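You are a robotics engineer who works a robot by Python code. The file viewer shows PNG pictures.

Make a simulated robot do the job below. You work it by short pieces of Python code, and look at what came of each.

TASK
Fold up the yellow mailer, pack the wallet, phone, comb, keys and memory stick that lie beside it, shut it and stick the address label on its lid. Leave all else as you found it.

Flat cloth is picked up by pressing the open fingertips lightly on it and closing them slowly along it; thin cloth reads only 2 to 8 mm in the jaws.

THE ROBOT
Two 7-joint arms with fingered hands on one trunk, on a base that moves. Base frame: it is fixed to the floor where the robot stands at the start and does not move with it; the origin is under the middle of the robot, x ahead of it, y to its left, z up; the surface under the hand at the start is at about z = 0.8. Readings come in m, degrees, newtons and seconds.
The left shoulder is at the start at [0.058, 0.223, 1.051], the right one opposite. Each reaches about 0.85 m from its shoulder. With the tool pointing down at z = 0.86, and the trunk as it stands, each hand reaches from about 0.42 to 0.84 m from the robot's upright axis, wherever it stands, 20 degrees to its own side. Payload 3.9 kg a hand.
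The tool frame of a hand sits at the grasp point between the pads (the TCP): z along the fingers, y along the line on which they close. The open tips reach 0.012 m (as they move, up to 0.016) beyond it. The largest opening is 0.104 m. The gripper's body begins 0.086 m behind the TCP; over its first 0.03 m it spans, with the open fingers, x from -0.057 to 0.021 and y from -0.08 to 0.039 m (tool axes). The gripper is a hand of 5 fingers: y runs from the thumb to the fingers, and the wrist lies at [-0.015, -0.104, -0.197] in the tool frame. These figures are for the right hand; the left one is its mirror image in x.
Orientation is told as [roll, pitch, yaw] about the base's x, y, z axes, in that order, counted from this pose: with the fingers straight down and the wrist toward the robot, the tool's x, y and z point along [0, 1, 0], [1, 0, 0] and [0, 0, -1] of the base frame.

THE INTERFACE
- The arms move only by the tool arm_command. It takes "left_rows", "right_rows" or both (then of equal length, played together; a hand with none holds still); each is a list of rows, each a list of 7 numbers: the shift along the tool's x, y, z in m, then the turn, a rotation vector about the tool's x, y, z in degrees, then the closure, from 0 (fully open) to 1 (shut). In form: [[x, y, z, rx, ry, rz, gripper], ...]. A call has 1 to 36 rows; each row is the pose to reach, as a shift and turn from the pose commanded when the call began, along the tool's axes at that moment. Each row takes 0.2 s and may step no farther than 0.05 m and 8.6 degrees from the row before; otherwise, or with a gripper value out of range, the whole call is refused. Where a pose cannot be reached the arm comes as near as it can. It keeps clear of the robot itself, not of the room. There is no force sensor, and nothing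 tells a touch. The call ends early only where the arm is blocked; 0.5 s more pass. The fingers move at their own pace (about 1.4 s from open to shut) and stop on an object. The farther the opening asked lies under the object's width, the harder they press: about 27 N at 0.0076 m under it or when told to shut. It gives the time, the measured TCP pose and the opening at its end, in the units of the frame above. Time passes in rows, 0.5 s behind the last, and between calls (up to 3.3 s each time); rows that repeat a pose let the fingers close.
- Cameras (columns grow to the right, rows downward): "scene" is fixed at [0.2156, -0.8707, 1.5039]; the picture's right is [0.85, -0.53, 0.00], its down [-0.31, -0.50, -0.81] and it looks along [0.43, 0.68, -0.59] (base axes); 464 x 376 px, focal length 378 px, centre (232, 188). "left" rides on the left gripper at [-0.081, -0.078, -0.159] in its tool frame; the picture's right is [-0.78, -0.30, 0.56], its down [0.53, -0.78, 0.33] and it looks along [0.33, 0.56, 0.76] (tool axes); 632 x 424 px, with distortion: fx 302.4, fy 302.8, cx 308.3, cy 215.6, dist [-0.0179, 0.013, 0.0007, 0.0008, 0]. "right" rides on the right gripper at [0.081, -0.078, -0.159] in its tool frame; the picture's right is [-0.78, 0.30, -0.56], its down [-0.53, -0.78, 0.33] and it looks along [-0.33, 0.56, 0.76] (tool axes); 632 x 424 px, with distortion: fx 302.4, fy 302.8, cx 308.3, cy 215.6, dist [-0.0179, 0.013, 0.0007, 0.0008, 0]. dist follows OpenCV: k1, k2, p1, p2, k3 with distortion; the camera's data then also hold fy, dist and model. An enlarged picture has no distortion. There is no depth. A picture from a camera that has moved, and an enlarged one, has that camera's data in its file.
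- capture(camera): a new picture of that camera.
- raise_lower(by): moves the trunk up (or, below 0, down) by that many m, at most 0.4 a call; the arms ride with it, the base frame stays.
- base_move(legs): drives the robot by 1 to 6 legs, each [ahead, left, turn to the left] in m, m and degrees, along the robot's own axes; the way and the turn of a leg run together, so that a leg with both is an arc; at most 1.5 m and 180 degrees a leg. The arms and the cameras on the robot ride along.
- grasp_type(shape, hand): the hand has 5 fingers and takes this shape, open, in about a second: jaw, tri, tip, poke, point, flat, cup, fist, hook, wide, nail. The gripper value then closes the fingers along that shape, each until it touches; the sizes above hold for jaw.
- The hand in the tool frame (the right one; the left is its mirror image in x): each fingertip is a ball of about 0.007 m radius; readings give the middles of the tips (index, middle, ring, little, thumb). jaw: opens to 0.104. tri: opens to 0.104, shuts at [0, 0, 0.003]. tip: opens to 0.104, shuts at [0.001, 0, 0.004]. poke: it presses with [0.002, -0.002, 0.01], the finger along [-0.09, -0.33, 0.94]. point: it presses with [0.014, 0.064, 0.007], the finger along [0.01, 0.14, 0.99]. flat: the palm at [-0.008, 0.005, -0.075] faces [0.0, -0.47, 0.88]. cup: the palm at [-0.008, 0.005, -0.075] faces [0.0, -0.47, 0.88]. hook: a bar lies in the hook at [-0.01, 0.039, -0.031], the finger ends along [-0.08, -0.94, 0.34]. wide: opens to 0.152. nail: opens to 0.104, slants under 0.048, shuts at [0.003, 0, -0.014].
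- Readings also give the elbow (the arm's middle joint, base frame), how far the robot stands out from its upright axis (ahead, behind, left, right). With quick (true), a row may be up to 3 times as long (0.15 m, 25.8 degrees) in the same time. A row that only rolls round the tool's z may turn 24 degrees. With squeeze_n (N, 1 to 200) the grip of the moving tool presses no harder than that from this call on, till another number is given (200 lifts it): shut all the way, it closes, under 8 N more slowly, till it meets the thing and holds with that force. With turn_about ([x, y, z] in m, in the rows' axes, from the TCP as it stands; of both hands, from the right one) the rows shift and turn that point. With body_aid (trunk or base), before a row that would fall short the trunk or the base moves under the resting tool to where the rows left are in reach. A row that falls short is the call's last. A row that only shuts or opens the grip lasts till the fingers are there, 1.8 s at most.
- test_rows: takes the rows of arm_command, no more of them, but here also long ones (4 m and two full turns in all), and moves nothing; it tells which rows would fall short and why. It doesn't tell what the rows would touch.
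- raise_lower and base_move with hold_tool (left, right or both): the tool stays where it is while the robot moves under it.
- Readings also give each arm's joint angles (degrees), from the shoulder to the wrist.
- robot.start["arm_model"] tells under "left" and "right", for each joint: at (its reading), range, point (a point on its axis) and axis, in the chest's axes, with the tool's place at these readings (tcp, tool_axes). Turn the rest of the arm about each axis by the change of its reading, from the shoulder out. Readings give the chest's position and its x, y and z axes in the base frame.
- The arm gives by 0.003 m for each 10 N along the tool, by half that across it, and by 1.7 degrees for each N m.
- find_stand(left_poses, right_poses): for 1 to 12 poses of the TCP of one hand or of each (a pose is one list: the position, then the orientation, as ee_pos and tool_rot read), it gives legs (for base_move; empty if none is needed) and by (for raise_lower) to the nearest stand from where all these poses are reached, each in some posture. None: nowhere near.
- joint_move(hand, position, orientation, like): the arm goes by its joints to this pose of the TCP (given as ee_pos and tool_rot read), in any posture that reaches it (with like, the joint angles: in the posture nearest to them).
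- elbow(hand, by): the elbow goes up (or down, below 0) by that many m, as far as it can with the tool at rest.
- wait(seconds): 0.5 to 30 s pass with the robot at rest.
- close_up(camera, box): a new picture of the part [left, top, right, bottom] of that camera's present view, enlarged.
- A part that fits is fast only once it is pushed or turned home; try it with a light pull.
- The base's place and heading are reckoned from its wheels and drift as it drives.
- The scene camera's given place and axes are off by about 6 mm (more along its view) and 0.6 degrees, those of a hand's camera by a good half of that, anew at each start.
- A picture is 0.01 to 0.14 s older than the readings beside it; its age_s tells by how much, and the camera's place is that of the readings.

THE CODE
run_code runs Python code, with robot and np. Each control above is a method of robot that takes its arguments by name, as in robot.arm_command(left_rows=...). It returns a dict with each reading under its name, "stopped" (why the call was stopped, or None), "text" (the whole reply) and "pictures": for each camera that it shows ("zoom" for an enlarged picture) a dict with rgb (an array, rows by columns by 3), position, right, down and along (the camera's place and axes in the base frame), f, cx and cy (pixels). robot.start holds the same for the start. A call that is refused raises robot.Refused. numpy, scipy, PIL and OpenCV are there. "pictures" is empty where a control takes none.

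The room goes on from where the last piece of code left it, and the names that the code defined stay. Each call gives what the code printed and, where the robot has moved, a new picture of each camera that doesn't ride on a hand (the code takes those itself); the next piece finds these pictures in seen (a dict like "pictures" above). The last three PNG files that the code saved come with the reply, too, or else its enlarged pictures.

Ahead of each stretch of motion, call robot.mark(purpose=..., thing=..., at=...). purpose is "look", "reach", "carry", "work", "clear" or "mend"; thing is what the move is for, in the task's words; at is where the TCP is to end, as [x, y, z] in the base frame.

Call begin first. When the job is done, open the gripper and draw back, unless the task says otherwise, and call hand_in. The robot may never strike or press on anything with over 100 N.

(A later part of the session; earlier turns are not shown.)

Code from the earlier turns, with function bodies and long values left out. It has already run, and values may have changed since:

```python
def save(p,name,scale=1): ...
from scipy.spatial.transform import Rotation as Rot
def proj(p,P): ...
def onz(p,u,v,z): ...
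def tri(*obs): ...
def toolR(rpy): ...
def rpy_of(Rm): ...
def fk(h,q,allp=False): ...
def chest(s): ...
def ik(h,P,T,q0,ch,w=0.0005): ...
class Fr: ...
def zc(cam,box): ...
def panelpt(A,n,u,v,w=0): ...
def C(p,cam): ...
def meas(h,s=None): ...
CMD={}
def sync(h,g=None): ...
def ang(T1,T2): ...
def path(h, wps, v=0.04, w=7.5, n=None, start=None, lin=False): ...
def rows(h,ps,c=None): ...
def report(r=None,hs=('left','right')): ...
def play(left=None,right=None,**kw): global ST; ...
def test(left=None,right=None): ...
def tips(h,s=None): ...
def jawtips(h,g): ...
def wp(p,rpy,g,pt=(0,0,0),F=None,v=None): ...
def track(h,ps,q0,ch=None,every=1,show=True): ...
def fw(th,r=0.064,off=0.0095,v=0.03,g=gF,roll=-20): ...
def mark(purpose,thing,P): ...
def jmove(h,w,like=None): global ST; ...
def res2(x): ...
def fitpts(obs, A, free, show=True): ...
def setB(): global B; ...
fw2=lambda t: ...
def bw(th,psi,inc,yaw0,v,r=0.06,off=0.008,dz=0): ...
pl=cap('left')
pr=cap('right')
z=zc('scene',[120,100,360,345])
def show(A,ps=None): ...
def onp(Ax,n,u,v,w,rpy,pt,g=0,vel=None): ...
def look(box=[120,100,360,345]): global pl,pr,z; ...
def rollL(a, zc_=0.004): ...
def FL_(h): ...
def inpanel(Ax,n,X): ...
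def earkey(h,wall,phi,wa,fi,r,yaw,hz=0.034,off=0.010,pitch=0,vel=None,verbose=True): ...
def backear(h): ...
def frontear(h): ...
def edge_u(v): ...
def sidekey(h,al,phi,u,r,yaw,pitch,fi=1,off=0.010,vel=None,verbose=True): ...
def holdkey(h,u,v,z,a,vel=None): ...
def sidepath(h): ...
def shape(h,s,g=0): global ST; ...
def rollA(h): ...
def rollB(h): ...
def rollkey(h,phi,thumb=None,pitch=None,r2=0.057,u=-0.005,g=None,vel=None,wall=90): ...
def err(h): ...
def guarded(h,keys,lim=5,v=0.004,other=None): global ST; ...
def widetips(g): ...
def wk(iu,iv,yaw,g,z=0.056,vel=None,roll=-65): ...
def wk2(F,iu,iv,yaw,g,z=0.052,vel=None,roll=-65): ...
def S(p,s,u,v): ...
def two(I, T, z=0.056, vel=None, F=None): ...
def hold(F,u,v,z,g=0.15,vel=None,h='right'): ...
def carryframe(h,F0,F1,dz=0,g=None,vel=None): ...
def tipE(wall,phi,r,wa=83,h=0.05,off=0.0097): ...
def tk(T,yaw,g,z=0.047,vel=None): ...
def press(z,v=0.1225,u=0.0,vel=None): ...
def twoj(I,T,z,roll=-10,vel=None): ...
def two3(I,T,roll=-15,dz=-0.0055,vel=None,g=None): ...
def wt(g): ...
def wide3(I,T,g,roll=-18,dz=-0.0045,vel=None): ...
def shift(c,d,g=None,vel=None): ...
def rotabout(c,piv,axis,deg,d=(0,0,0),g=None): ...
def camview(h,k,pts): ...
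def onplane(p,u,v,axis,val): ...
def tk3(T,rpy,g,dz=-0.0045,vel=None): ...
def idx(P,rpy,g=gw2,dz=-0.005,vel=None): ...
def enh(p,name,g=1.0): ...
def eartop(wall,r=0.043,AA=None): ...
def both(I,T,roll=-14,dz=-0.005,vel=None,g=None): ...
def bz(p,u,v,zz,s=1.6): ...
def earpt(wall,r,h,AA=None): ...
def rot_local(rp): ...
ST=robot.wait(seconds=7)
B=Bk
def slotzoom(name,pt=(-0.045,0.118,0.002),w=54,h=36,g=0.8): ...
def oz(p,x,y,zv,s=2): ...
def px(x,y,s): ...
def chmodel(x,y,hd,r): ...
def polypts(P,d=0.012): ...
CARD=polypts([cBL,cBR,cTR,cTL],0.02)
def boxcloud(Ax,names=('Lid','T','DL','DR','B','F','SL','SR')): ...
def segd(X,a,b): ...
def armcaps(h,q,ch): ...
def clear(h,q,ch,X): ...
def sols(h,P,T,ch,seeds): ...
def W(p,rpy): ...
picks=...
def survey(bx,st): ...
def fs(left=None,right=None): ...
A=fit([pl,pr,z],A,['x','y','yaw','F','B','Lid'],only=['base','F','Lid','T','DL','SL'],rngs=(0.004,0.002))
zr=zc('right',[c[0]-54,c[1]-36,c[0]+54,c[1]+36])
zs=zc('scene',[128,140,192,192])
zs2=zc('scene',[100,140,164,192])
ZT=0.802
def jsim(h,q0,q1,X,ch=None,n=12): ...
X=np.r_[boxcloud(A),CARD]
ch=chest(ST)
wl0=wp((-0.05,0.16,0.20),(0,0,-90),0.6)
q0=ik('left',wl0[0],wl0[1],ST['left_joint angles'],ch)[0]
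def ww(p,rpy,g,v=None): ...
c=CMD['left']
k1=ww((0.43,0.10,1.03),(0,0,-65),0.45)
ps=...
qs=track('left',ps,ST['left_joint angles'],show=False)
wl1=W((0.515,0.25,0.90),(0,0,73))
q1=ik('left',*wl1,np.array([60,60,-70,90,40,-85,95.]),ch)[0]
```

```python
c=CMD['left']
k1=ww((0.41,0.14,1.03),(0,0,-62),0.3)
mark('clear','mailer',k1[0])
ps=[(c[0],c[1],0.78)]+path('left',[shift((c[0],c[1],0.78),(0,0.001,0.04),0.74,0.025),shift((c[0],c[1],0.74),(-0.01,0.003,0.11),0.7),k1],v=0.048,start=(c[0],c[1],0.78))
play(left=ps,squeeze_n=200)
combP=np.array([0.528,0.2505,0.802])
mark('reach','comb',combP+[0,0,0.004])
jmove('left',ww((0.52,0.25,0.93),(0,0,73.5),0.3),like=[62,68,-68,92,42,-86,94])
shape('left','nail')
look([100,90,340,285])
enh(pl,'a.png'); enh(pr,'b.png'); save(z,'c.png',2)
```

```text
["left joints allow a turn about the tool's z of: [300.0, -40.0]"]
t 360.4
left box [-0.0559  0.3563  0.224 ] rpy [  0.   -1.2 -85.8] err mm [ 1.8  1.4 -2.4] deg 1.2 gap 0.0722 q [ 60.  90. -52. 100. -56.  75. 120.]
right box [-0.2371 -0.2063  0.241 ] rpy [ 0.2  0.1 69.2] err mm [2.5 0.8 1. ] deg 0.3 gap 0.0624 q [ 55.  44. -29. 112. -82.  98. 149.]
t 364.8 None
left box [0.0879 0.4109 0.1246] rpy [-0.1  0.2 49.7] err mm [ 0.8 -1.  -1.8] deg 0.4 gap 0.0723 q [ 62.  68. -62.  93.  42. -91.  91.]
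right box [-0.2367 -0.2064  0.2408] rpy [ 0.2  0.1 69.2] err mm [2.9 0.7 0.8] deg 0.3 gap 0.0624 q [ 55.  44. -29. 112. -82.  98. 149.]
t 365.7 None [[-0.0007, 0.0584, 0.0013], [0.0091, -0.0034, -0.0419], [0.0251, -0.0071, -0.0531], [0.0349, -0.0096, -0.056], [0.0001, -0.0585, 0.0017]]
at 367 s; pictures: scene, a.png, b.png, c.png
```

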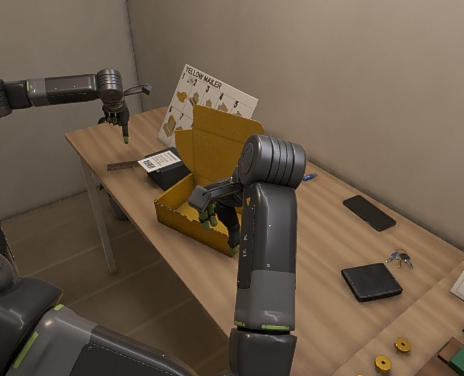

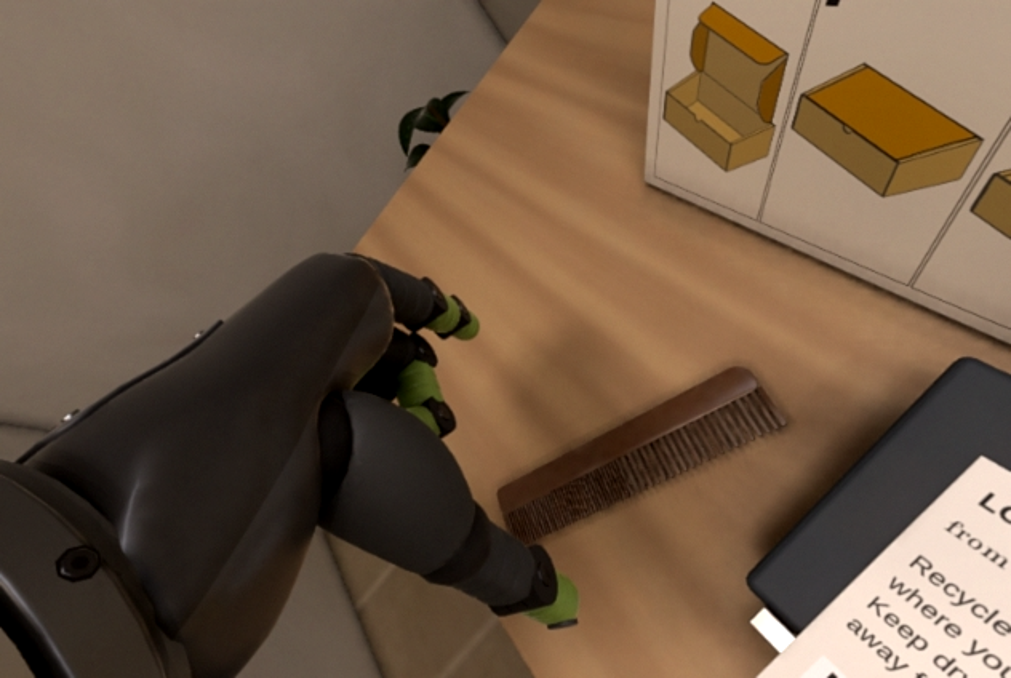

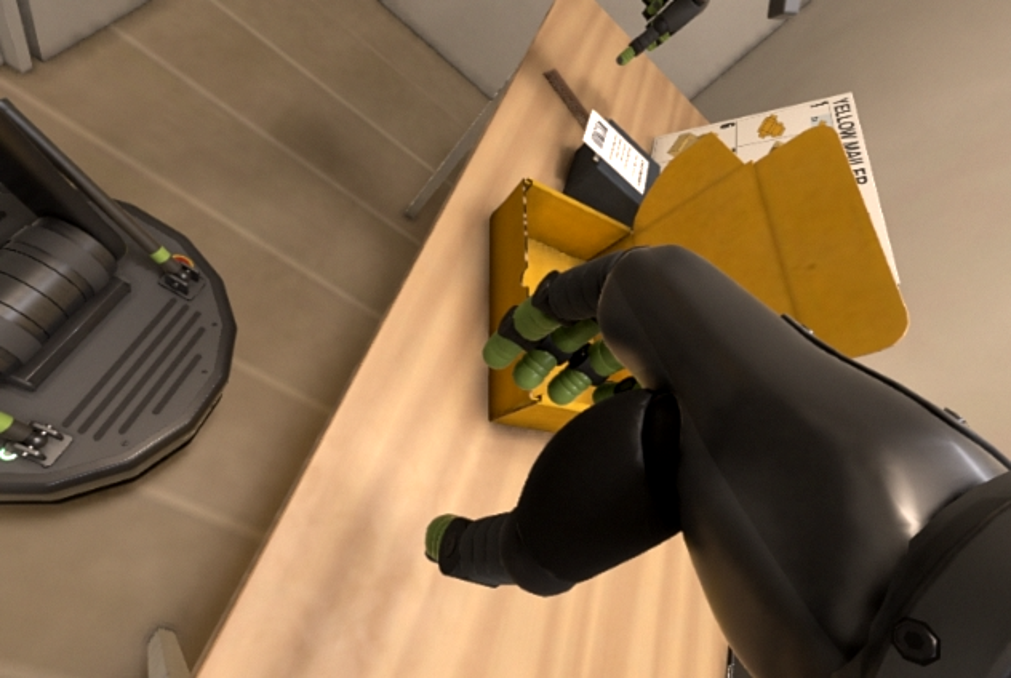

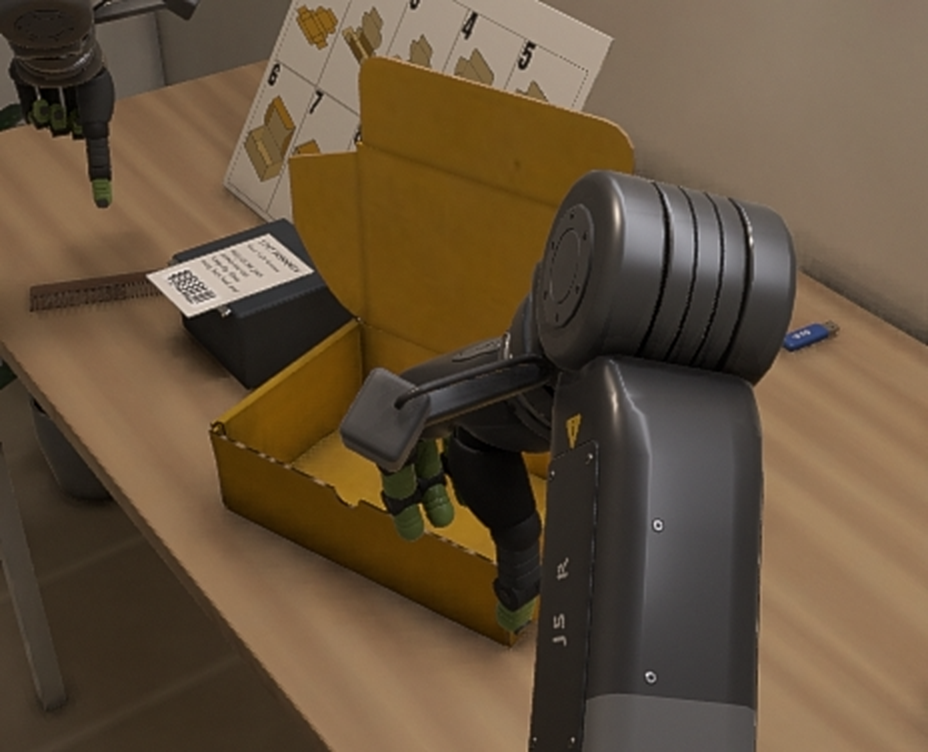

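```python
zl=zc('left',[300,215,510,355]); save(zl,'a.png',1.5)
for x,y in [(497,490),(745,364),(789,424),(526,548)]: print(np.round(onz(pl,*px(x,y,1.6),ZT+0.004),4))
print(tri((pl,*px(497,491,1.6)),(zr,*px(349,106,1.5))),tri((pl,*px(497,491,1.6)),(zs2,*px(107,350,2))))
c=proj(pr,B.w((-0.04,0.118,0.0))); q=zc('right',[c[0]-54,c[1]-36,c[0]+54,c[1]+36]); enh(q,'b.png',0.8)
print(ST['left_fingertips'],ST['left_ee_pos'])
```

```text
[0.4545 0.2967 0.806 ]
[0.6169 0.2431 0.806 ]
[0.6064 0.2067 0.806 ]
[0.4495 0.2553 0.806 ]
(array([0.4542, 0.2965, 0.8049]), [0.0006, 0.0006]) (array([0.4551, 0.2954, 0.8061]), [0.001, 0.001])
[[-0.0007, 0.0584, 0.0013], [0.0091, -0.0034, -0.0419], [0.0251, -0.0071, -0.0531], [0.0349, -0.0096, -0.056], [0.0001, -0.0585, 0.0017]] [0.5207, 0.2497, 0.9281]
at 369 s; pictures: a.png, b.png
```

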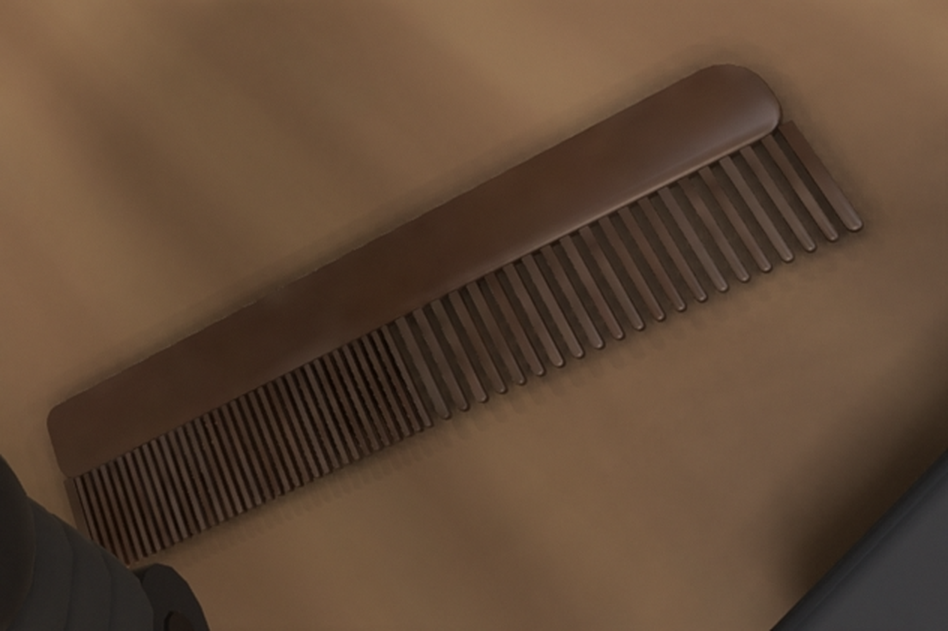

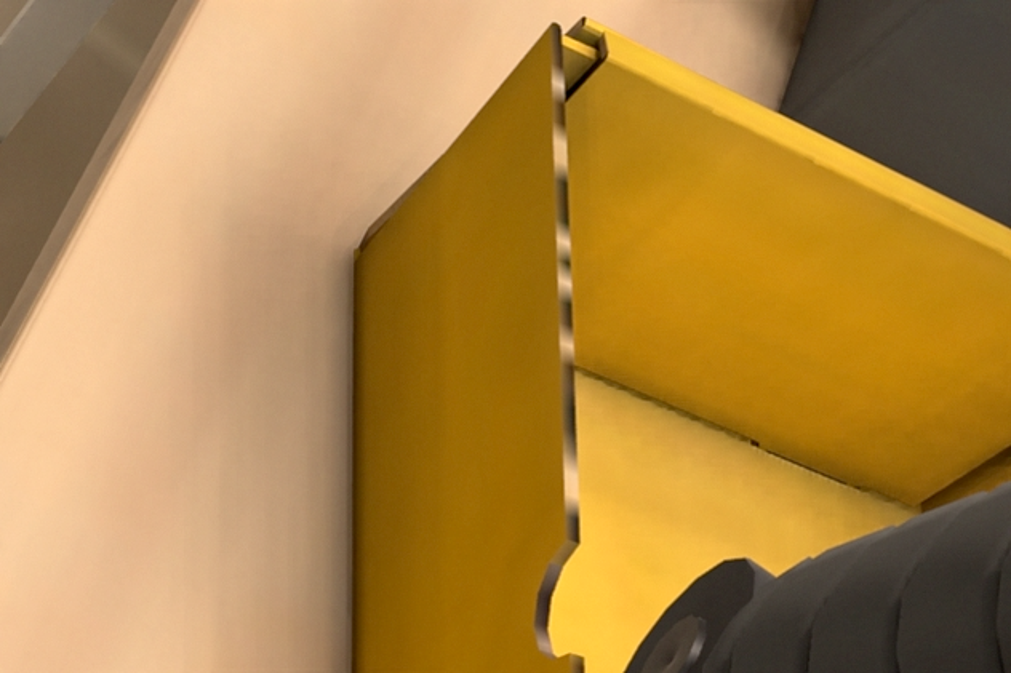

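```python
combP=np.array([0.5302,0.2510,0.802]); cy_=72.2
Tc=toolR((0,0,cy_))
k=(combP+[0,0,0.017],Tc,0.51)
ps=path('left',[(combP+[0,0,0.05],Tc,0.48,0.03),k+(0.015,)])
play(left=ps)
print(ST['left_fingertips']); print(np.round(tips('left')[[0,4]],4))
look([100,120,200,201]); c=proj(pl,combP); zl=zc('left',[c[0]-120,c[1]-80,c[0]+120,c[1]+80]); enh(zl,'a.png',0.8); save(z,'c.png',2)
```

```text
["left joints allow a turn about the tool's z of: [60.0, -80.0]"]
t 373.6
left box [0.0968 0.4097 0.0162] rpy [-0.   0.1 48.6] err mm [-0.1  1.   0.8] deg 0.1 gap 0.0512 q [ 54.  62. -67.  84.  37. -78.  96.]
right box [-0.2368 -0.2065  0.241 ] rpy [ 0.2  0.1 69.2] err mm [2.9 0.6 1. ] deg 0.3 gap 0.0624 q [ 55.  44. -29. 112. -82.  98. 150.]
[[-0.0006, 0.0322, -0.0116], [0.0093, -0.0041, -0.0476], [0.0248, -0.007, -0.0559], [0.0371, -0.0081, -0.0607], [0.0002, -0.0328, -0.0128]]
[[0.5402 0.2824 0.8313]
 [0.5194 0.2208 0.8327]]
at 374 s; pictures: scene, a.png, c.png
```

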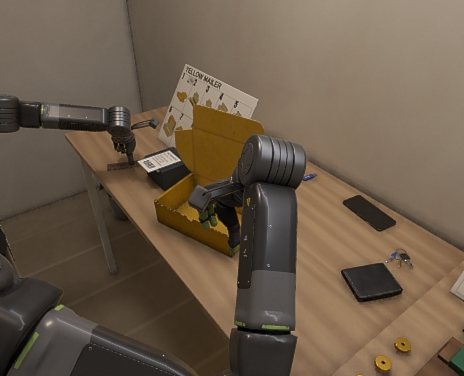

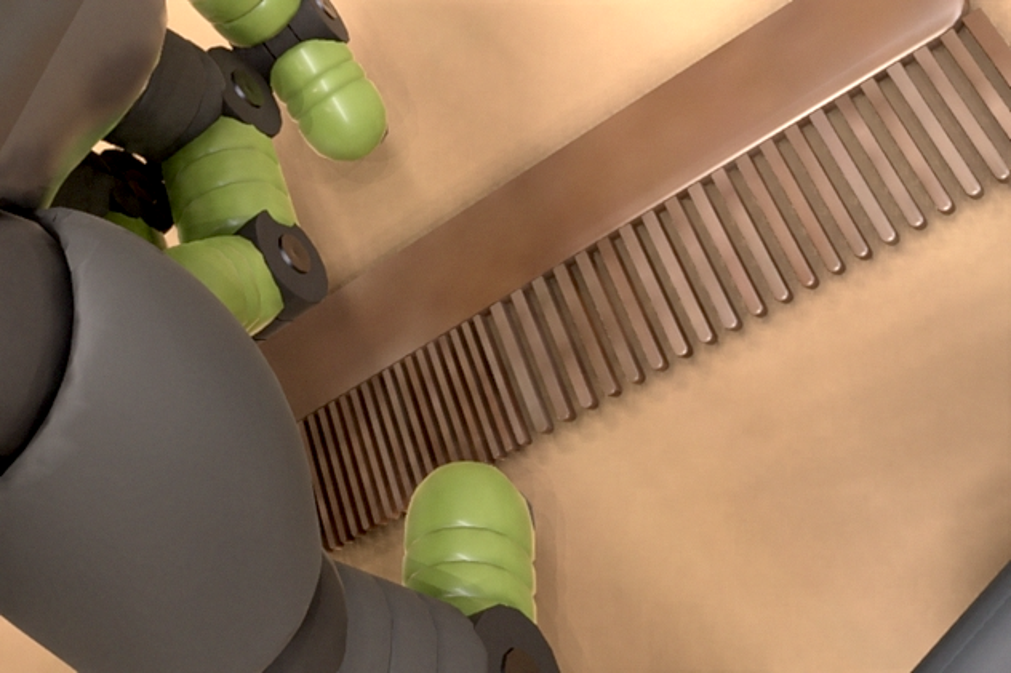

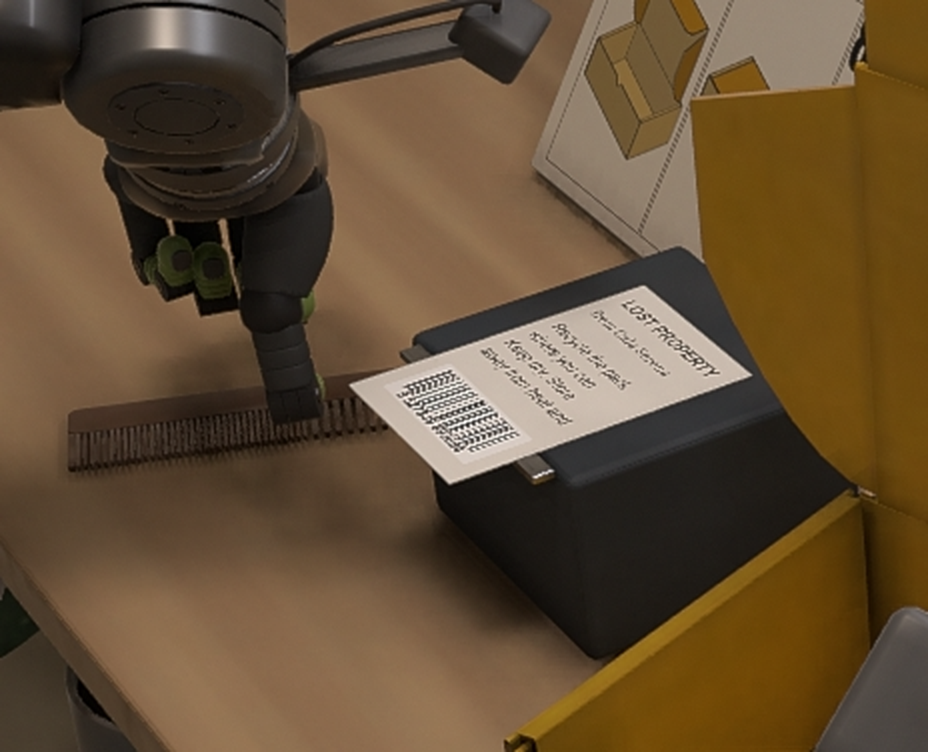

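```python
k=(combP+[0,0,-0.0065],Tc,0.51)
play(left=path('left',[(combP+[0,0,0.0],Tc,0.51,0.01),k+(0.004,)]))
print(ST['left_fingertips']); print(np.round(tips('left')[[0,4]],4))
look([100,120,200,201]); c=proj(pl,combP); zl=zc('left',[c[0]-120,c[1]-80,c[0]+120,c[1]+80]); enh(zl,'a.png',0.8); z=zc('scene',[110,145,150,177]); save(z,'c.png',2)
```

```text
["left joints allow a turn about the tool's z of: [60.0, -80.0]"]
t 374.7
left box [ 0.0962  0.4094 -0.0073] rpy [-0.   0.1 48.6] err mm [-0.7  0.7  0.8] deg 0.1 gap 0.0508 q [ 52.  61. -68.  81.  35. -75.  97.]
right box [-0.2371 -0.2066  0.241 ] rpy [ 0.2  0.1 69.2] err mm [2.6 0.4 1. ] deg 0.3 gap 0.0624 q [ 55.  44. -29. 112. -82.  98. 150.]
[[-0.0006, 0.0322, -0.0116], [0.0093, -0.0041, -0.0476], [0.0248, -0.007, -0.0559], [0.0371, -0.0081, -0.0607], [0.0002, -0.0328, -0.0128]]
[[0.5398 0.2819 0.8078]
 [0.519  0.2203 0.8092]]
at 375 s; pictures: scene, a.png, c.png
```

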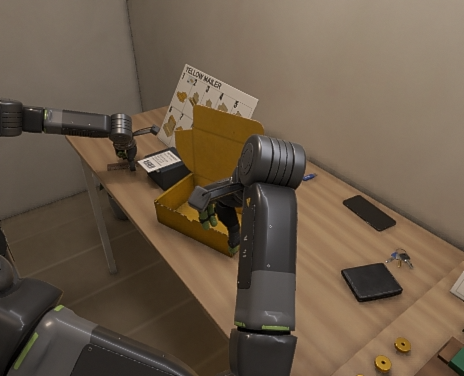

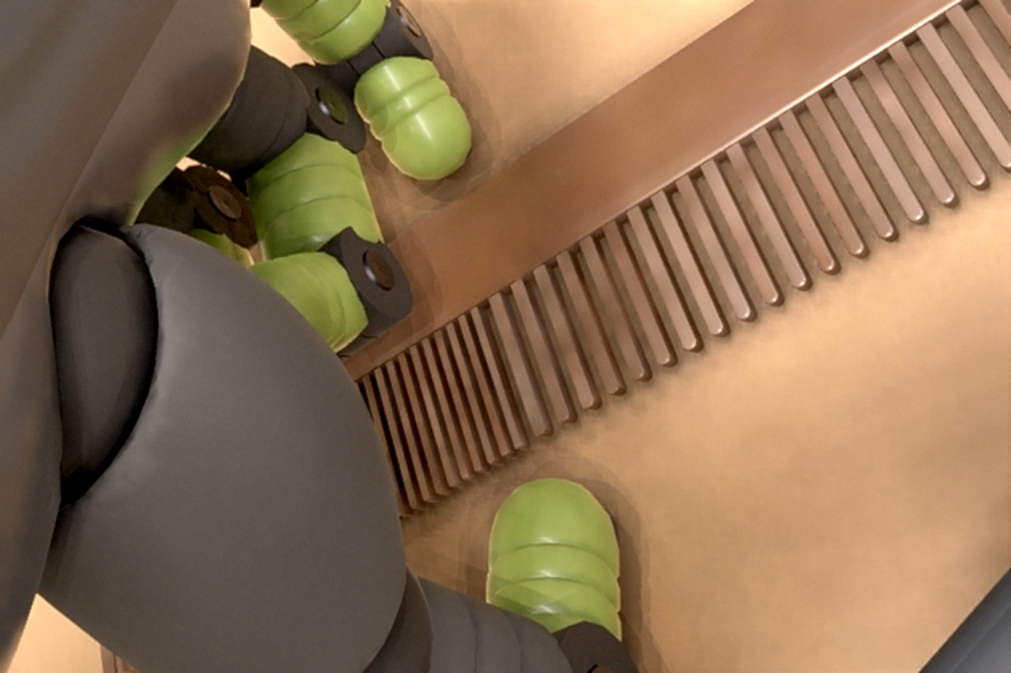

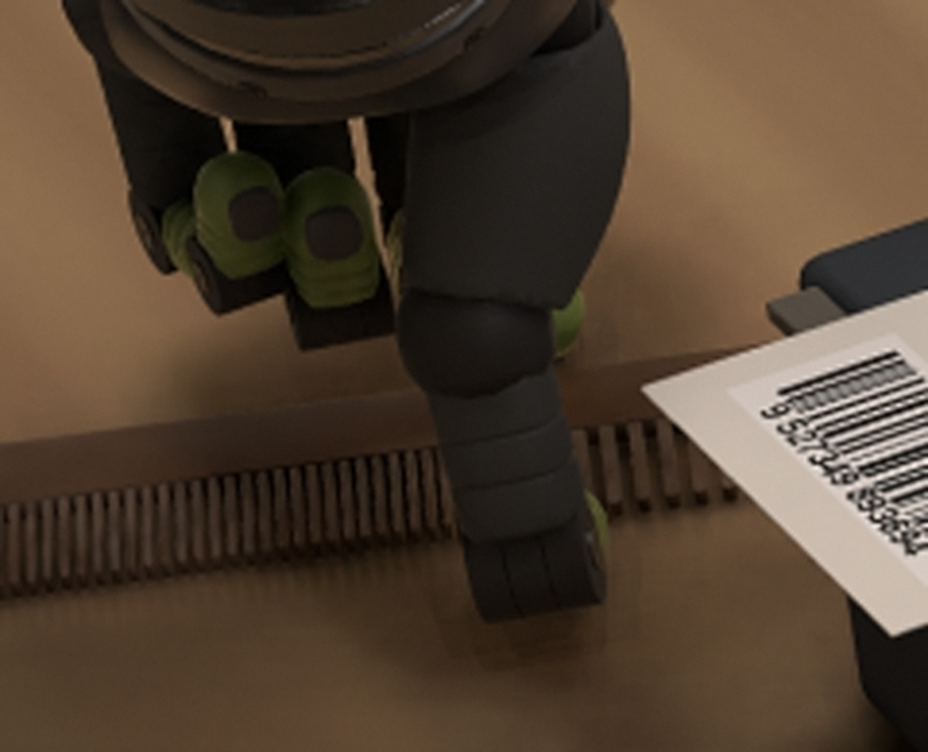

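```python
k=(combP+[0,0,-0.010],Tc,0.51)
play(left=[k])
print(ST['left_fingertips']); print(np.round(tips('left')[[0,4]],4))
```

```text
["left joints allow a turn about the tool's z of: [60.0, -80.0]"]
t 375.1
left box [ 0.0966  0.4094 -0.0072] rpy [-0.1  0.  48.6] err mm [-0.3  0.7  4.4] deg 0.1 gap 0.0499 q [ 52.  60. -68.  80.  35. -75.  97.]
right box [-0.239  -0.208   0.2414] rpy [ 0.1  0.1 69.2] err mm [ 0.7 -0.9  1.4] deg 0.2 gap 0.0624 q [ 55.  44. -29. 112. -82.  98. 150.]
[[-0.0006, 0.0322, -0.0116], [0.0093, -0.0041, -0.0476], [0.0248, -0.007, -0.0559], [0.0371, -0.0081, -0.0607], [0.0002, -0.0328, -0.0128]]
[[0.5401 0.282  0.808 ]
 [0.5194 0.2204 0.8092]]
at 375 s; pictures: scene
```

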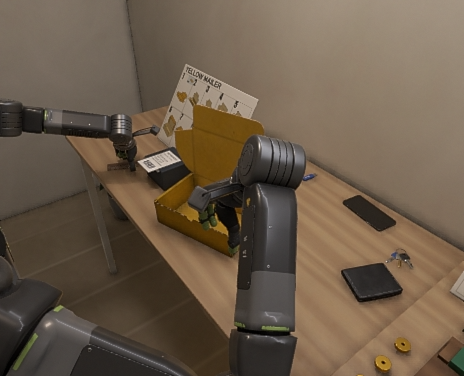

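```python
k=(combP+[0,0,-0.0085],Tc,1.0)
play(left=[(CMD['left'][0],Tc,1.0)],squeeze_n=5)
print(ST['left_fingertips'],ST['left_finger_gap'])
mark('carry','comb',B.w((0.01,0.0,0.0)))
P=CMD['left'][0]
play(left=[(P+[0,0,0.008*i],Tc,1.0) for i in range(1,5)])
print(ST['left_fingertips']); print(np.round(tips('left')[[0,4]],4))
look([100,120,200,201]); c=proj(pl,meas('left')[0]+[0,0,0.008]); zl=zc('left',[c[0]-150,c[1]-100,c[0]+150,c[1]+100]); enh(zl,'a.png',0.8); z=zc('scene',[100,130,170,187]); save(z,'c.png',2)
```

```text
["left joints allow a turn about the tool's z of: [60.0, -80.0]"]
t 375.9
left box [ 0.0975  0.4089 -0.0104] rpy [ 0.   0.  48.6] err mm [0.6 0.2 1.2] deg 0.1 gap 0.0391 q [ 52.  60. -68.  80.  35. -75.  97.]
right box [-0.2377 -0.2074  0.2418] rpy [ 0.2  0.1 69.2] err mm [ 1.9 -0.3  1.8] deg 0.3 gap 0.0624 q [ 55.  44. -29. 112. -82.  98. 150.]
[[-0.0032, 0.025, -0.0143], [0.0093, -0.0041, -0.0476], [0.0248, -0.007, -0.0559], [0.0371, -0.0081, -0.0607], [-0.0023, -0.0259, -0.0152]] 0.0391
["left joints allow a turn about the tool's z of: [70.0, -80.0]"]
t 377.2
left box [0.097  0.4089 0.021 ] rpy [ 0.   0.2 48.5] err mm [0.2 0.1 0.6] deg 0.3 gap 0.0346 q [ 54.  62. -66.  84.  37. -79.  95.]
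right box [-0.2373 -0.2073  0.2418] rpy [ 0.2  0.1 69.2] err mm [ 2.3 -0.2  1.8] deg 0.3 gap 0.0624 q [ 55.  44. -29. 112. -82.  98. 150.]
[[-0.0018, 0.0236, -0.0137], [0.0091, -0.003, -0.0572], [0.0248, -0.0063, -0.0627], [0.0358, -0.006, -0.0686], [-0.0023, -0.0259, -0.0152]]
[[0.5393 0.2731 0.8382]
 [0.5245 0.2259 0.8399]]
at 377 s; pictures: scene, a.png, c.png
```

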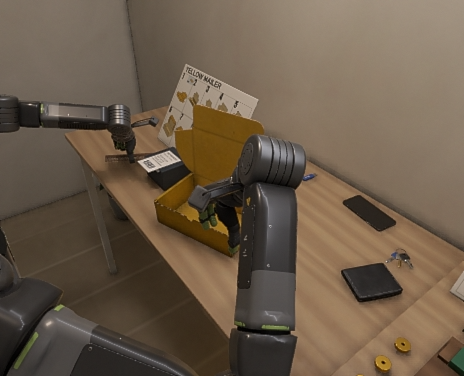

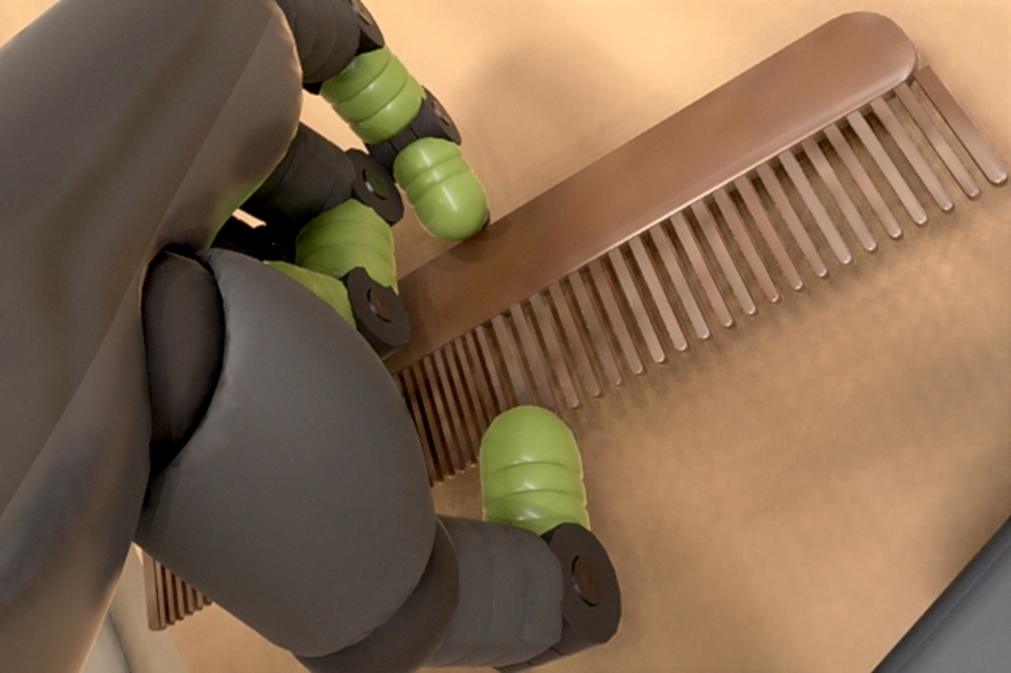

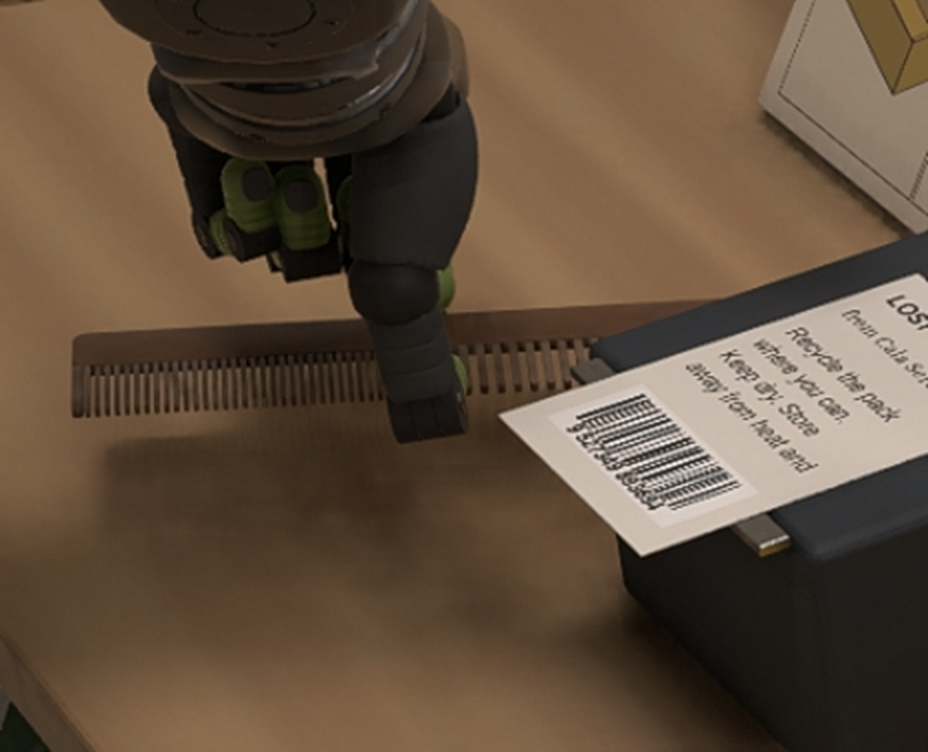

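```python
c=CMD['left']
ps=path('left',[(c[0]+[-0.005,0,0.06],Tc,1.0,0.022),wp((0.06,0.39,0.125),(0,0,44),1.0,v=0.028),wp((-0.01,0.25,0.135),(0,0,25),1.0,v=0.036),wp((-0.005,0.07,0.13),(0,0,4),1.0,v=0.036),wp((0.003,0.003,0.10),(0,0,0),1.0,v=0.02)],w=5)
qs=track('left',ps,ST['left_joint angles'],every=4); X=np.r_[boxcloud(A),CARD]; ch=chest(ST)
print([clear('left',q,ch,X) for q in qs[::2]]); test(left=ps)
```

```text
0 [ 55.  63. -65.  85.  38. -81.  94.] err 0.000 0.0 margin 34 elbow [-0.23  0.51  0.29] wrist [0.02 0.34 0.24]
4 [ 60.  71. -62. 102.  43. -91.  91.] err 0.000 0.0 margin 24 elbow [-0.24  0.54  0.33] wrist [-0.03  0.33  0.32]
8 [ 62.  63. -64. 119.  40. -99.  94.] err 0.000 0.0 margin 16 elbow [-0.22  0.51  0.31] wrist [-0.11  0.23  0.33]
12 [  67.   41.  -70.  112.   36. -101.   88.] err 0.000 0.0 margin 14 elbow [-0.16  0.4   0.28] wrist [-0.12  0.11  0.33]
16 [ 68.  28. -74.  99.  33. -95.  83.] err 0.000 0.0 margin 20 elbow [-0.14  0.33  0.27] wrist [-0.1   0.03  0.31]
17 [ 68.  26. -74.  96.  32. -93.  82.] err 0.000 0.0 margin 22 elbow [-0.14  0.32  0.27] wrist [-0.1   0.02  0.3 ]
[(0.094, 'cam'), (0.103, 'cam'), (0.106, 'cam'), (0.102, 'cam'), (0.106, 'hand'), (0.093, 'hand'), (0.075, 'hand'), (0.065, 'hand'), (0.061, 'hand')]
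18 rows: every row is in reach
left fingertips at the last pose, as now bent (base frame): [[0.629, -0.151, 0.918], [0.6, -0.151, 0.961], [0.591, -0.138, 0.967], [0.586, -0.128, 0.973], [0.583, -0.171, 0.919]]
at 377 s; pictures: scene
```

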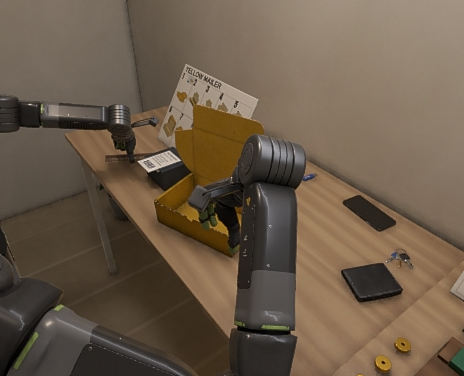

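```python
play(left=ps)
print(ST['left_fingertips'])
look([150,130,290,243]); enh(pl,'a.png'); enh(pr,'b.png'); save(z,'c.png',2)
```

```text
["left joints allow a turn about the tool's z of: [170.0, -120.0]"]
t 381.8
left box [0.0056 0.004  0.1015] rpy [-0.1 -0.1 -0. ] err mm [2.6 1.  1.5] deg 0.1 gap 0.0346 q [ 68.  27. -74.  97.  33. -93.  82.]
right box [-0.2374 -0.2085  0.2423] rpy [ 0.2  0.  69.2] err mm [ 2.2 -1.4  2.3] deg 0.3 gap 0.0624 q [ 55.  45. -28. 112. -82.  98. 150.]
[[-0.0018, 0.0236, -0.0137], [0.0083, -0.0016, -0.0569], [0.0245, -0.0055, -0.0636], [0.0364, -0.0055, -0.0693], [-0.0023, -0.0259, -0.0152]]
at 382 s; pictures: scene, a.png, b.png, c.png
```

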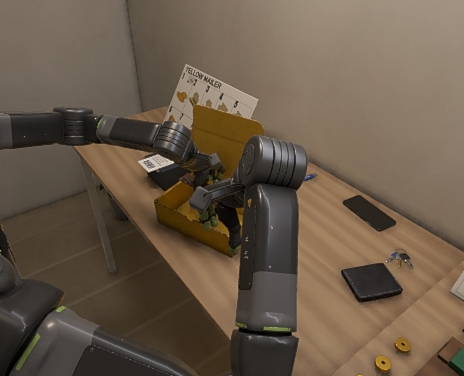

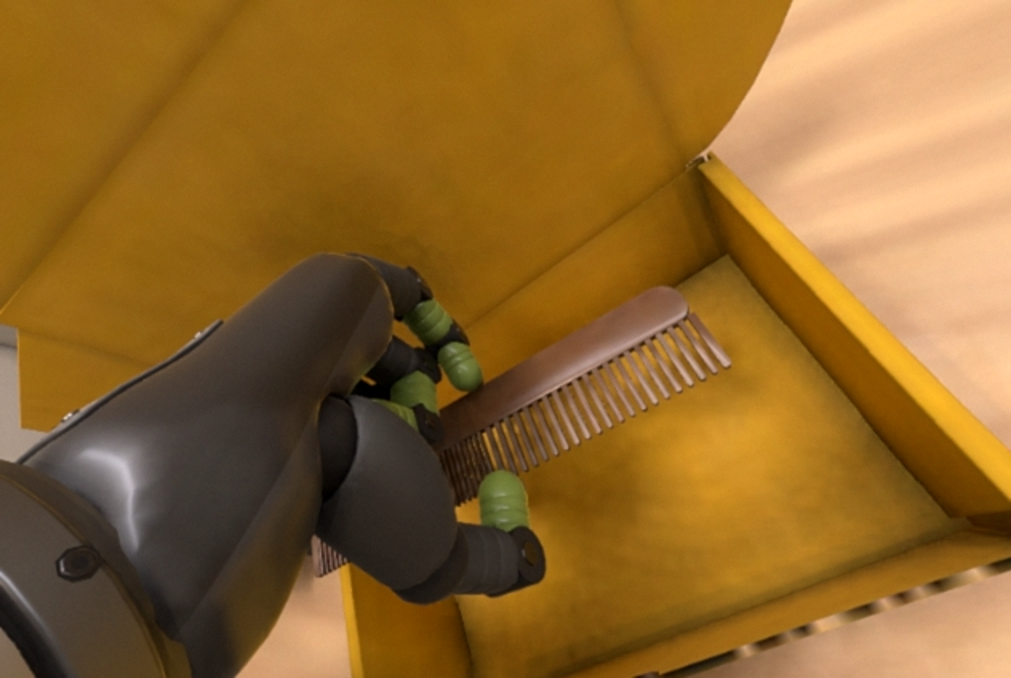

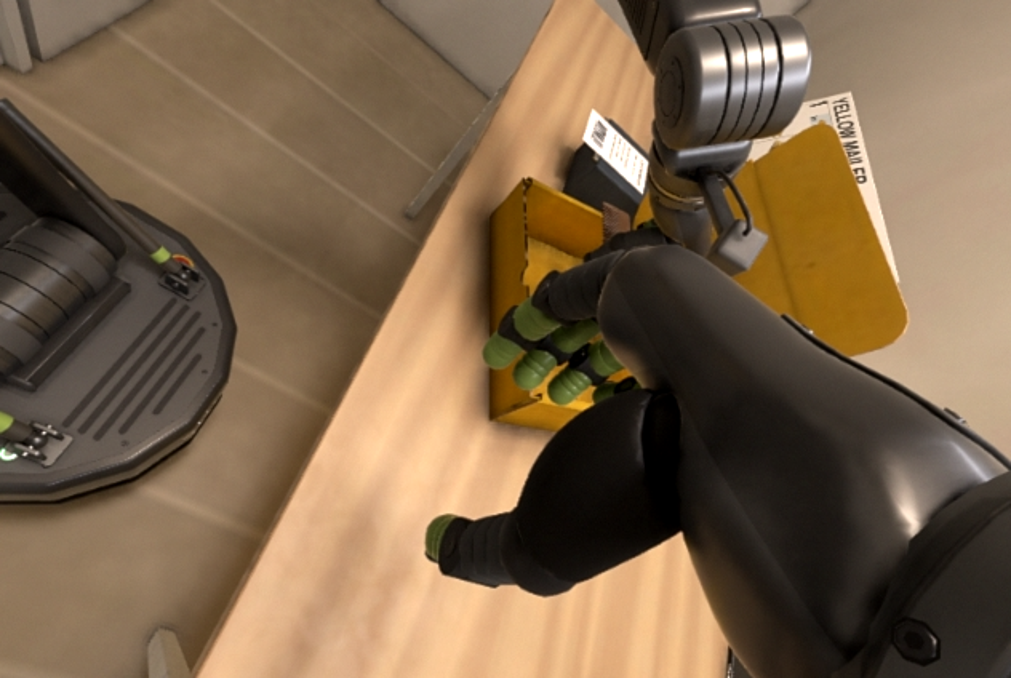

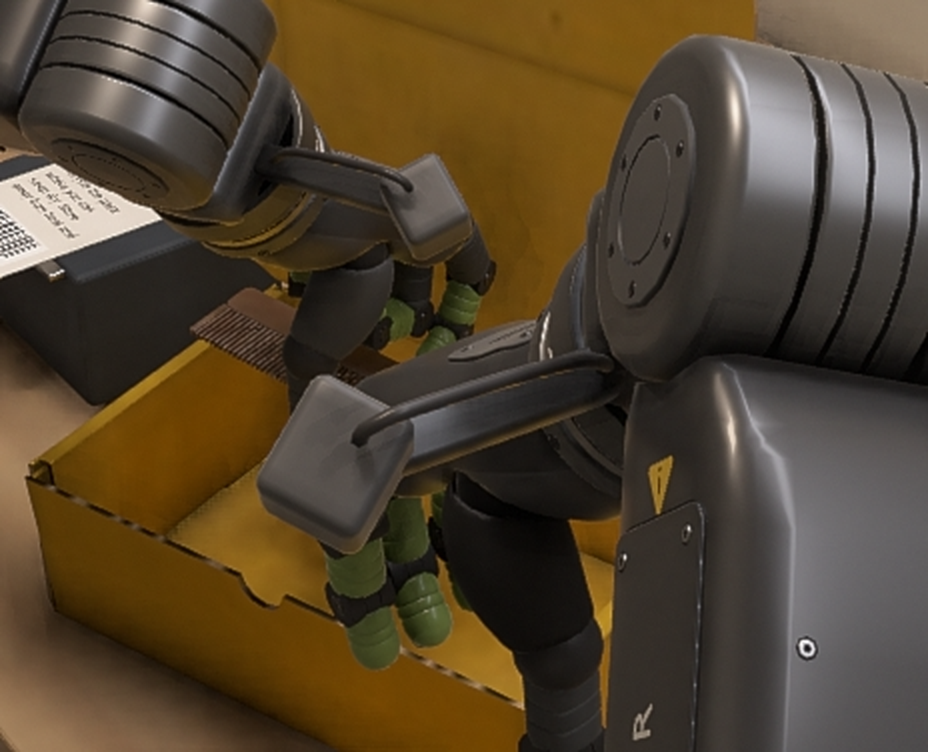

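```python
ps=path('left',[wp((0.002,0.0,0.02),(0,0,0),1.0,v=0.025),wp((0.002,0.0,-0.0068),(0,0,0),1.0,v=0.009)])
play(left=ps)
c=CMD['left']
mark('clear','comb',B.w((0,0.02,0.14)))
play(left=[(c[0],c[1],0.5)],squeeze_n=200)
look([150,130,290,243]); enh(pl,'a.png')
RB0=Fr(0.0764,-0.3005,4.1,0.13); RB1=Fr(0.27,-0.33,22,0.0)
def back(k): return (RB0.w(RB1.b(k[0])),RB0.R@RB1.R.T@k[1],k[2])
kp=ww((0.44,0.10,0.97),(0,-25,-50),0.5); kb=back(kp); print(kb[0],rpy_of(kb[1]))
ps=path('left',[wp((0.0,0.0,0.05),(0,0,0),0.5,v=0.03),wp((-0.01,0.01,0.13),(0,0,-3),0.5),wp((-0.07,0.15,0.23),(0,-12,-40),0.5),kb],v=0.048)
qs=track('left',ps,ST['left_joint angles'],every=3); print([clear('left',q,ch,X)[0] for q in qs]); test(left=ps)
ch1=chmodel(0.27,-0.33,22,0.0); print(np.round(ik('left',kp[0],kp[1],qs[-1],ch1)[0]),camview('left',kp,[(0,0,0),(0,-0.1,0.08),(0,0.1,0)]))
```

```text
["left joints allow a turn about the tool's z of: [140.0, -100.0]"]
t 383.6
left box [ 0.0024 -0.0005 -0.0065] rpy [-0.  -0.1 -0. ] err mm [ 0.4 -0.5  0.3] deg 0.1 gap 0.0346 q [ 59.  24. -79.  88.  24. -82.  86.]
right box [-0.2377 -0.2084  0.2425] rpy [ 0.2  0.  69.2] err mm [ 1.9 -1.3  2.5] deg 0.3 gap 0.0624 q [ 55.  45. -28. 112. -82.  98. 150.]
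["left joints allow a turn about the tool's z of: [140.0, -100.0]"]
t 385.2
left box [ 0.0032 -0.0007 -0.0031] rpy [-0.1 -0.1 -0. ] err mm [ 1.2 -0.7  3.7] deg 0.1 gap 0.0528 q [ 60.  24. -79.  88.  24. -82.  86.]
right box [-0.2379 -0.2085  0.2424] rpy [ 0.2  0.  69.2] err mm [ 1.8 -1.4  2.4] deg 0.3 gap 0.0624 q [ 55.  44. -29. 112. -82.  98. 150.]
[0.3703 0.0564 1.1   ] [  0.  -25.  -67.9]
0 [ 61.  24. -78.  90.  26. -84.  85.] err 0.000 0.0 margin 31 elbow [-0.16  0.31  0.23] wrist [-0.1   0.01  0.21]
3 [ 70.  29. -72. 103.  36. -95.  79.] err 0.000 0.0 margin 20 elbow [-0.14  0.33  0.28] wrist [-0.12  0.03  0.33]
6 [ 71.  50. -67. 125.  44. -83.  64.] err 0.000 0.0 margin 19 elbow [-0.17  0.44  0.31] wrist [-0.15  0.15  0.38]
9 [ 69.  78. -61. 134.  64. -56.  38.] err 0.000 0.0 margin 10 elbow [-0.27  0.56  0.36] wrist [-0.17  0.28  0.41]
12 [ 71.  96. -63. 128. 113. -41. -19.] err 0.000 0.0 margin 16 elbow [-0.35  0.6   0.4 ] wrist [-0.15  0.38  0.42]
15 [ 78. 101. -69. 115. 146. -60. -62.] err 0.000 0.0 margin 18 elbow [-0.38  0.61  0.4 ] wrist [-0.12  0.45  0.43]
16 [ 79. 100. -70. 111. 151. -67. -70.] err 0.000 0.0 margin 13 elbow [-0.38  0.61  0.4 ] wrist [-0.11  0.47  0.43]
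[0.042, 0.061, 0.064, 0.071, 0.081, 0.093, 0.106, 0.125, 0.147, 0.167, 0.187, 0.207, 0.226, 0.243, 0.257, 0.269, 0.279]
17 rows: every row is in reach
left fingertips at the last pose, as now bent (base frame): [[0.381, 0.03, 1.124], [0.37, 0.082, 1.142], [0.382, 0.094, 1.148], [0.392, 0.101, 1.154], [0.357, 0.089, 1.096]]
[ 84. 108. -68. 117. 155. -68. -72.] (array([-0.163,  0.416,  0.278]), [[386.0, 181.0], [363.0, 116.0], [386.0, 224.0]])
at 385 s; pictures: scene, a.png
```

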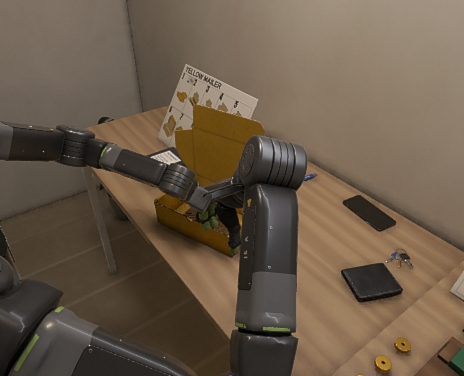

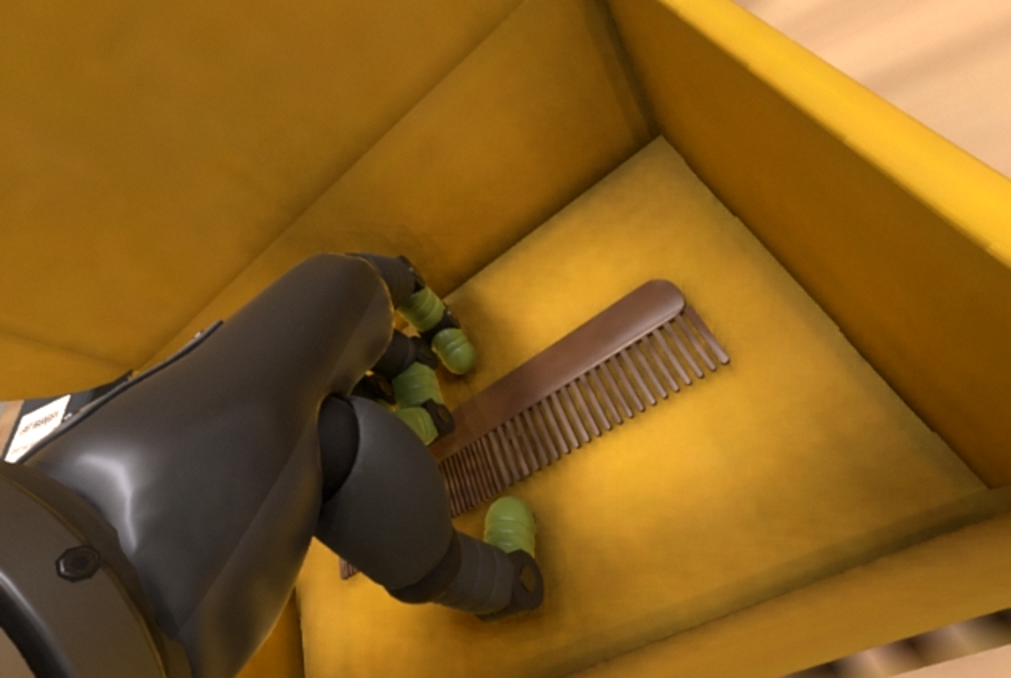

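```python
def flapkey(h,phi,g,d=0.05,s=0.118,lean=22,tilt=0,th=0,up=0,Ax=None):
    # top-down pinch of a dust flap: thumb on the outer face, fingers on the inner face
    sg=1 if h=='left' else -1; Ax=Ax or A; n='DL' if sg>0 else 'DR'
    A2=dict(Ax,**{n:phi}); A2['Lid']=Ax['Lid']+th
    P=panelpt(A2,n,0.1565+s,sg*(0.1145+d),-0.00135)
    e_d=(panelpt(A2,n,0.1565+s,sg*(0.1145+d+0.01),-0.00135)-P)/0.01
    e_s=(panelpt(A2,n,0.1565+s+0.01,sg*(0.1145+d),-0.00135)-P)/0.01
    e_n=(panelpt(A2,n,0.1565+s,sg*(0.1145+d),-0.00135+0.01)-P)/0.01
    zt=-(e_s*np.cos(np.radians(lean))+e_d*np.sin(np.radians(lean))); yt=e_n; xt=np.cross(yt,zt)
    T=np.c_[xt,yt,zt]@Rot.from_euler('x',tilt,degrees=True).as_matrix()
    return (P-T@np.array([0,0,0.003])-zt*up,T,g)
for st in [(0.27,-0.33,22,0.2),(0.193,-0.342,23.5,0.2)]:
    chx=chmodel(*st); print(st)
    for h in ('left','right'):
        for tilt in (0,):
            ks=[flapkey(h,p,1,tilt=tilt) for p in (120,90,60,30,0)]
            q0=ik(h,ks[0][0],ks[0][1],np.array([80,70,-60,110,90,-70,0.]),chx)[0]
            print(h,tilt,np.round(rpy_of(B.R.T@ks[-1][1]))); track(h,ks,q0,ch=chx)
```

```text
(0.27, -0.33, 22, 0.2)
left 0 [ 22.   0. 180.]
0 [ 60.  49. -74. 125.  44. -64.  12.] err 0.000 0.0 margin 19 elbow [-0.16  0.43  0.36] wrist [-0.06  0.15  0.39]
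1 [ 58.  58. -69. 118.  79. -51. -40.] err 0.000 0.0 margin 26 elbow [-0.2   0.47  0.37] wrist [-0.03  0.22  0.39]
2 [ 55.  54. -61. 102. 106. -69. -88.] err 0.000 0.0 margin 42 elbow [-0.19  0.46  0.36] wrist [0.04 0.26 0.39]
3 [  61.   44.  -62.   81.  113.  -95. -120.] err 0.000 0.0 margin 20 elbow [-0.14  0.41  0.36] wrist [0.12 0.26 0.39]
4 [  71.   30.  -71.   58.  109. -115. -152.] err 0.000 0.0 margin 0 elbow [-0.09  0.34  0.38] wrist [0.19 0.23 0.39]
right 0 [-22.   0. 180.]
0 [ 62.  39. -77. 121.  42. -67.  14.] err 0.000 0.0 margin 23 elbow [-0.15 -0.44  0.35] wrist [-0.06 -0.15  0.39]
1 [ 61.  48. -72. 116.  74. -53. -35.] err 0.000 0.0 margin 28 elbow [-0.18 -0.48  0.36] wrist [-0.03 -0.22  0.39]
2 [ 58.  45. -63. 100. 102. -69. -84.] err 0.000 0.0 margin 44 elbow [-0.18 -0.47  0.35] wrist [ 0.04 -0.26  0.39]
3 [  63.   35.  -63.   78.  111.  -94. -118.] err 0.000 0.0 margin 21 elbow [-0.14 -0.42  0.36] wrist [ 0.12 -0.26  0.39]
4 [  71.   21.  -70.   53.  106. -115. -151.] err 0.000 0.0 margin 0 elbow [-0.09 -0.35  0.38] wrist [ 0.19 -0.23  0.39]
(0.193, -0.342, 23.5, 0.2)
left 0 [ 22.   0. 180.]
0 [ 66.  39. -76. 107.  50. -59.   3.] err 0.000 0.0 margin 37 elbow [-0.21  0.42  0.37] wrist [-0.06  0.15  0.39]
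1 [ 61.  44. -67. 100.  83. -55. -50.] err 0.000 0.0 margin 44 elbow [-0.23  0.44  0.36] wrist [-0.03  0.22  0.39]
2 [ 61.  39. -60.  81. 104. -76. -95.] err 0.000 0.0 margin 39 elbow [-0.22  0.42  0.35] wrist [0.04 0.26 0.39]
3 [  69.   26.  -63.   52.  107. -102. -131.] err 0.000 0.0 margin 13 elbow [-0.17  0.35  0.37] wrist [0.12 0.26 0.39]
4 [  79.    9.  -76.   18.  101. -115. -172.] err 0.004 5.2 margin 0 elbow [-0.13  0.25  0.42] wrist [0.17 0.23 0.39]
right 0 [-22.   0. 180.]
0 [ 66.  39. -76. 107.  50. -59.   3.] err 0.000 0.0 margin 37 elbow [-0.21 -0.42  0.37] wrist [-0.06 -0.15  0.39]
1 [ 61.  44. -67. 100.  83. -55. -50.] err 0.000 0.0 margin 44 elbow [-0.23 -0.44  0.36] wrist [-0.03 -0.22  0.39]
2 [ 61.  39. -60.  81. 104. -76. -95.] err 0.000 0.0 margin 39 elbow [-0.22 -0.42  0.35] wrist [ 0.04 -0.26  0.39]
3 [  69.   26.  -63.   52.  107. -102. -131.] err 0.000 0.0 margin 13 elbow [-0.17 -0.35  0.37] wrist [ 0.12 -0.26  0.39]
4 [  79.    9.  -76.   18.  101. -115. -172.] err 0.004 5.3 margin 0 elbow [-0.13 -0.25  0.42] wrist [ 0.17 -0.23  0.4 ]
at 385 s; pictures: none, as the robot has not moved
```

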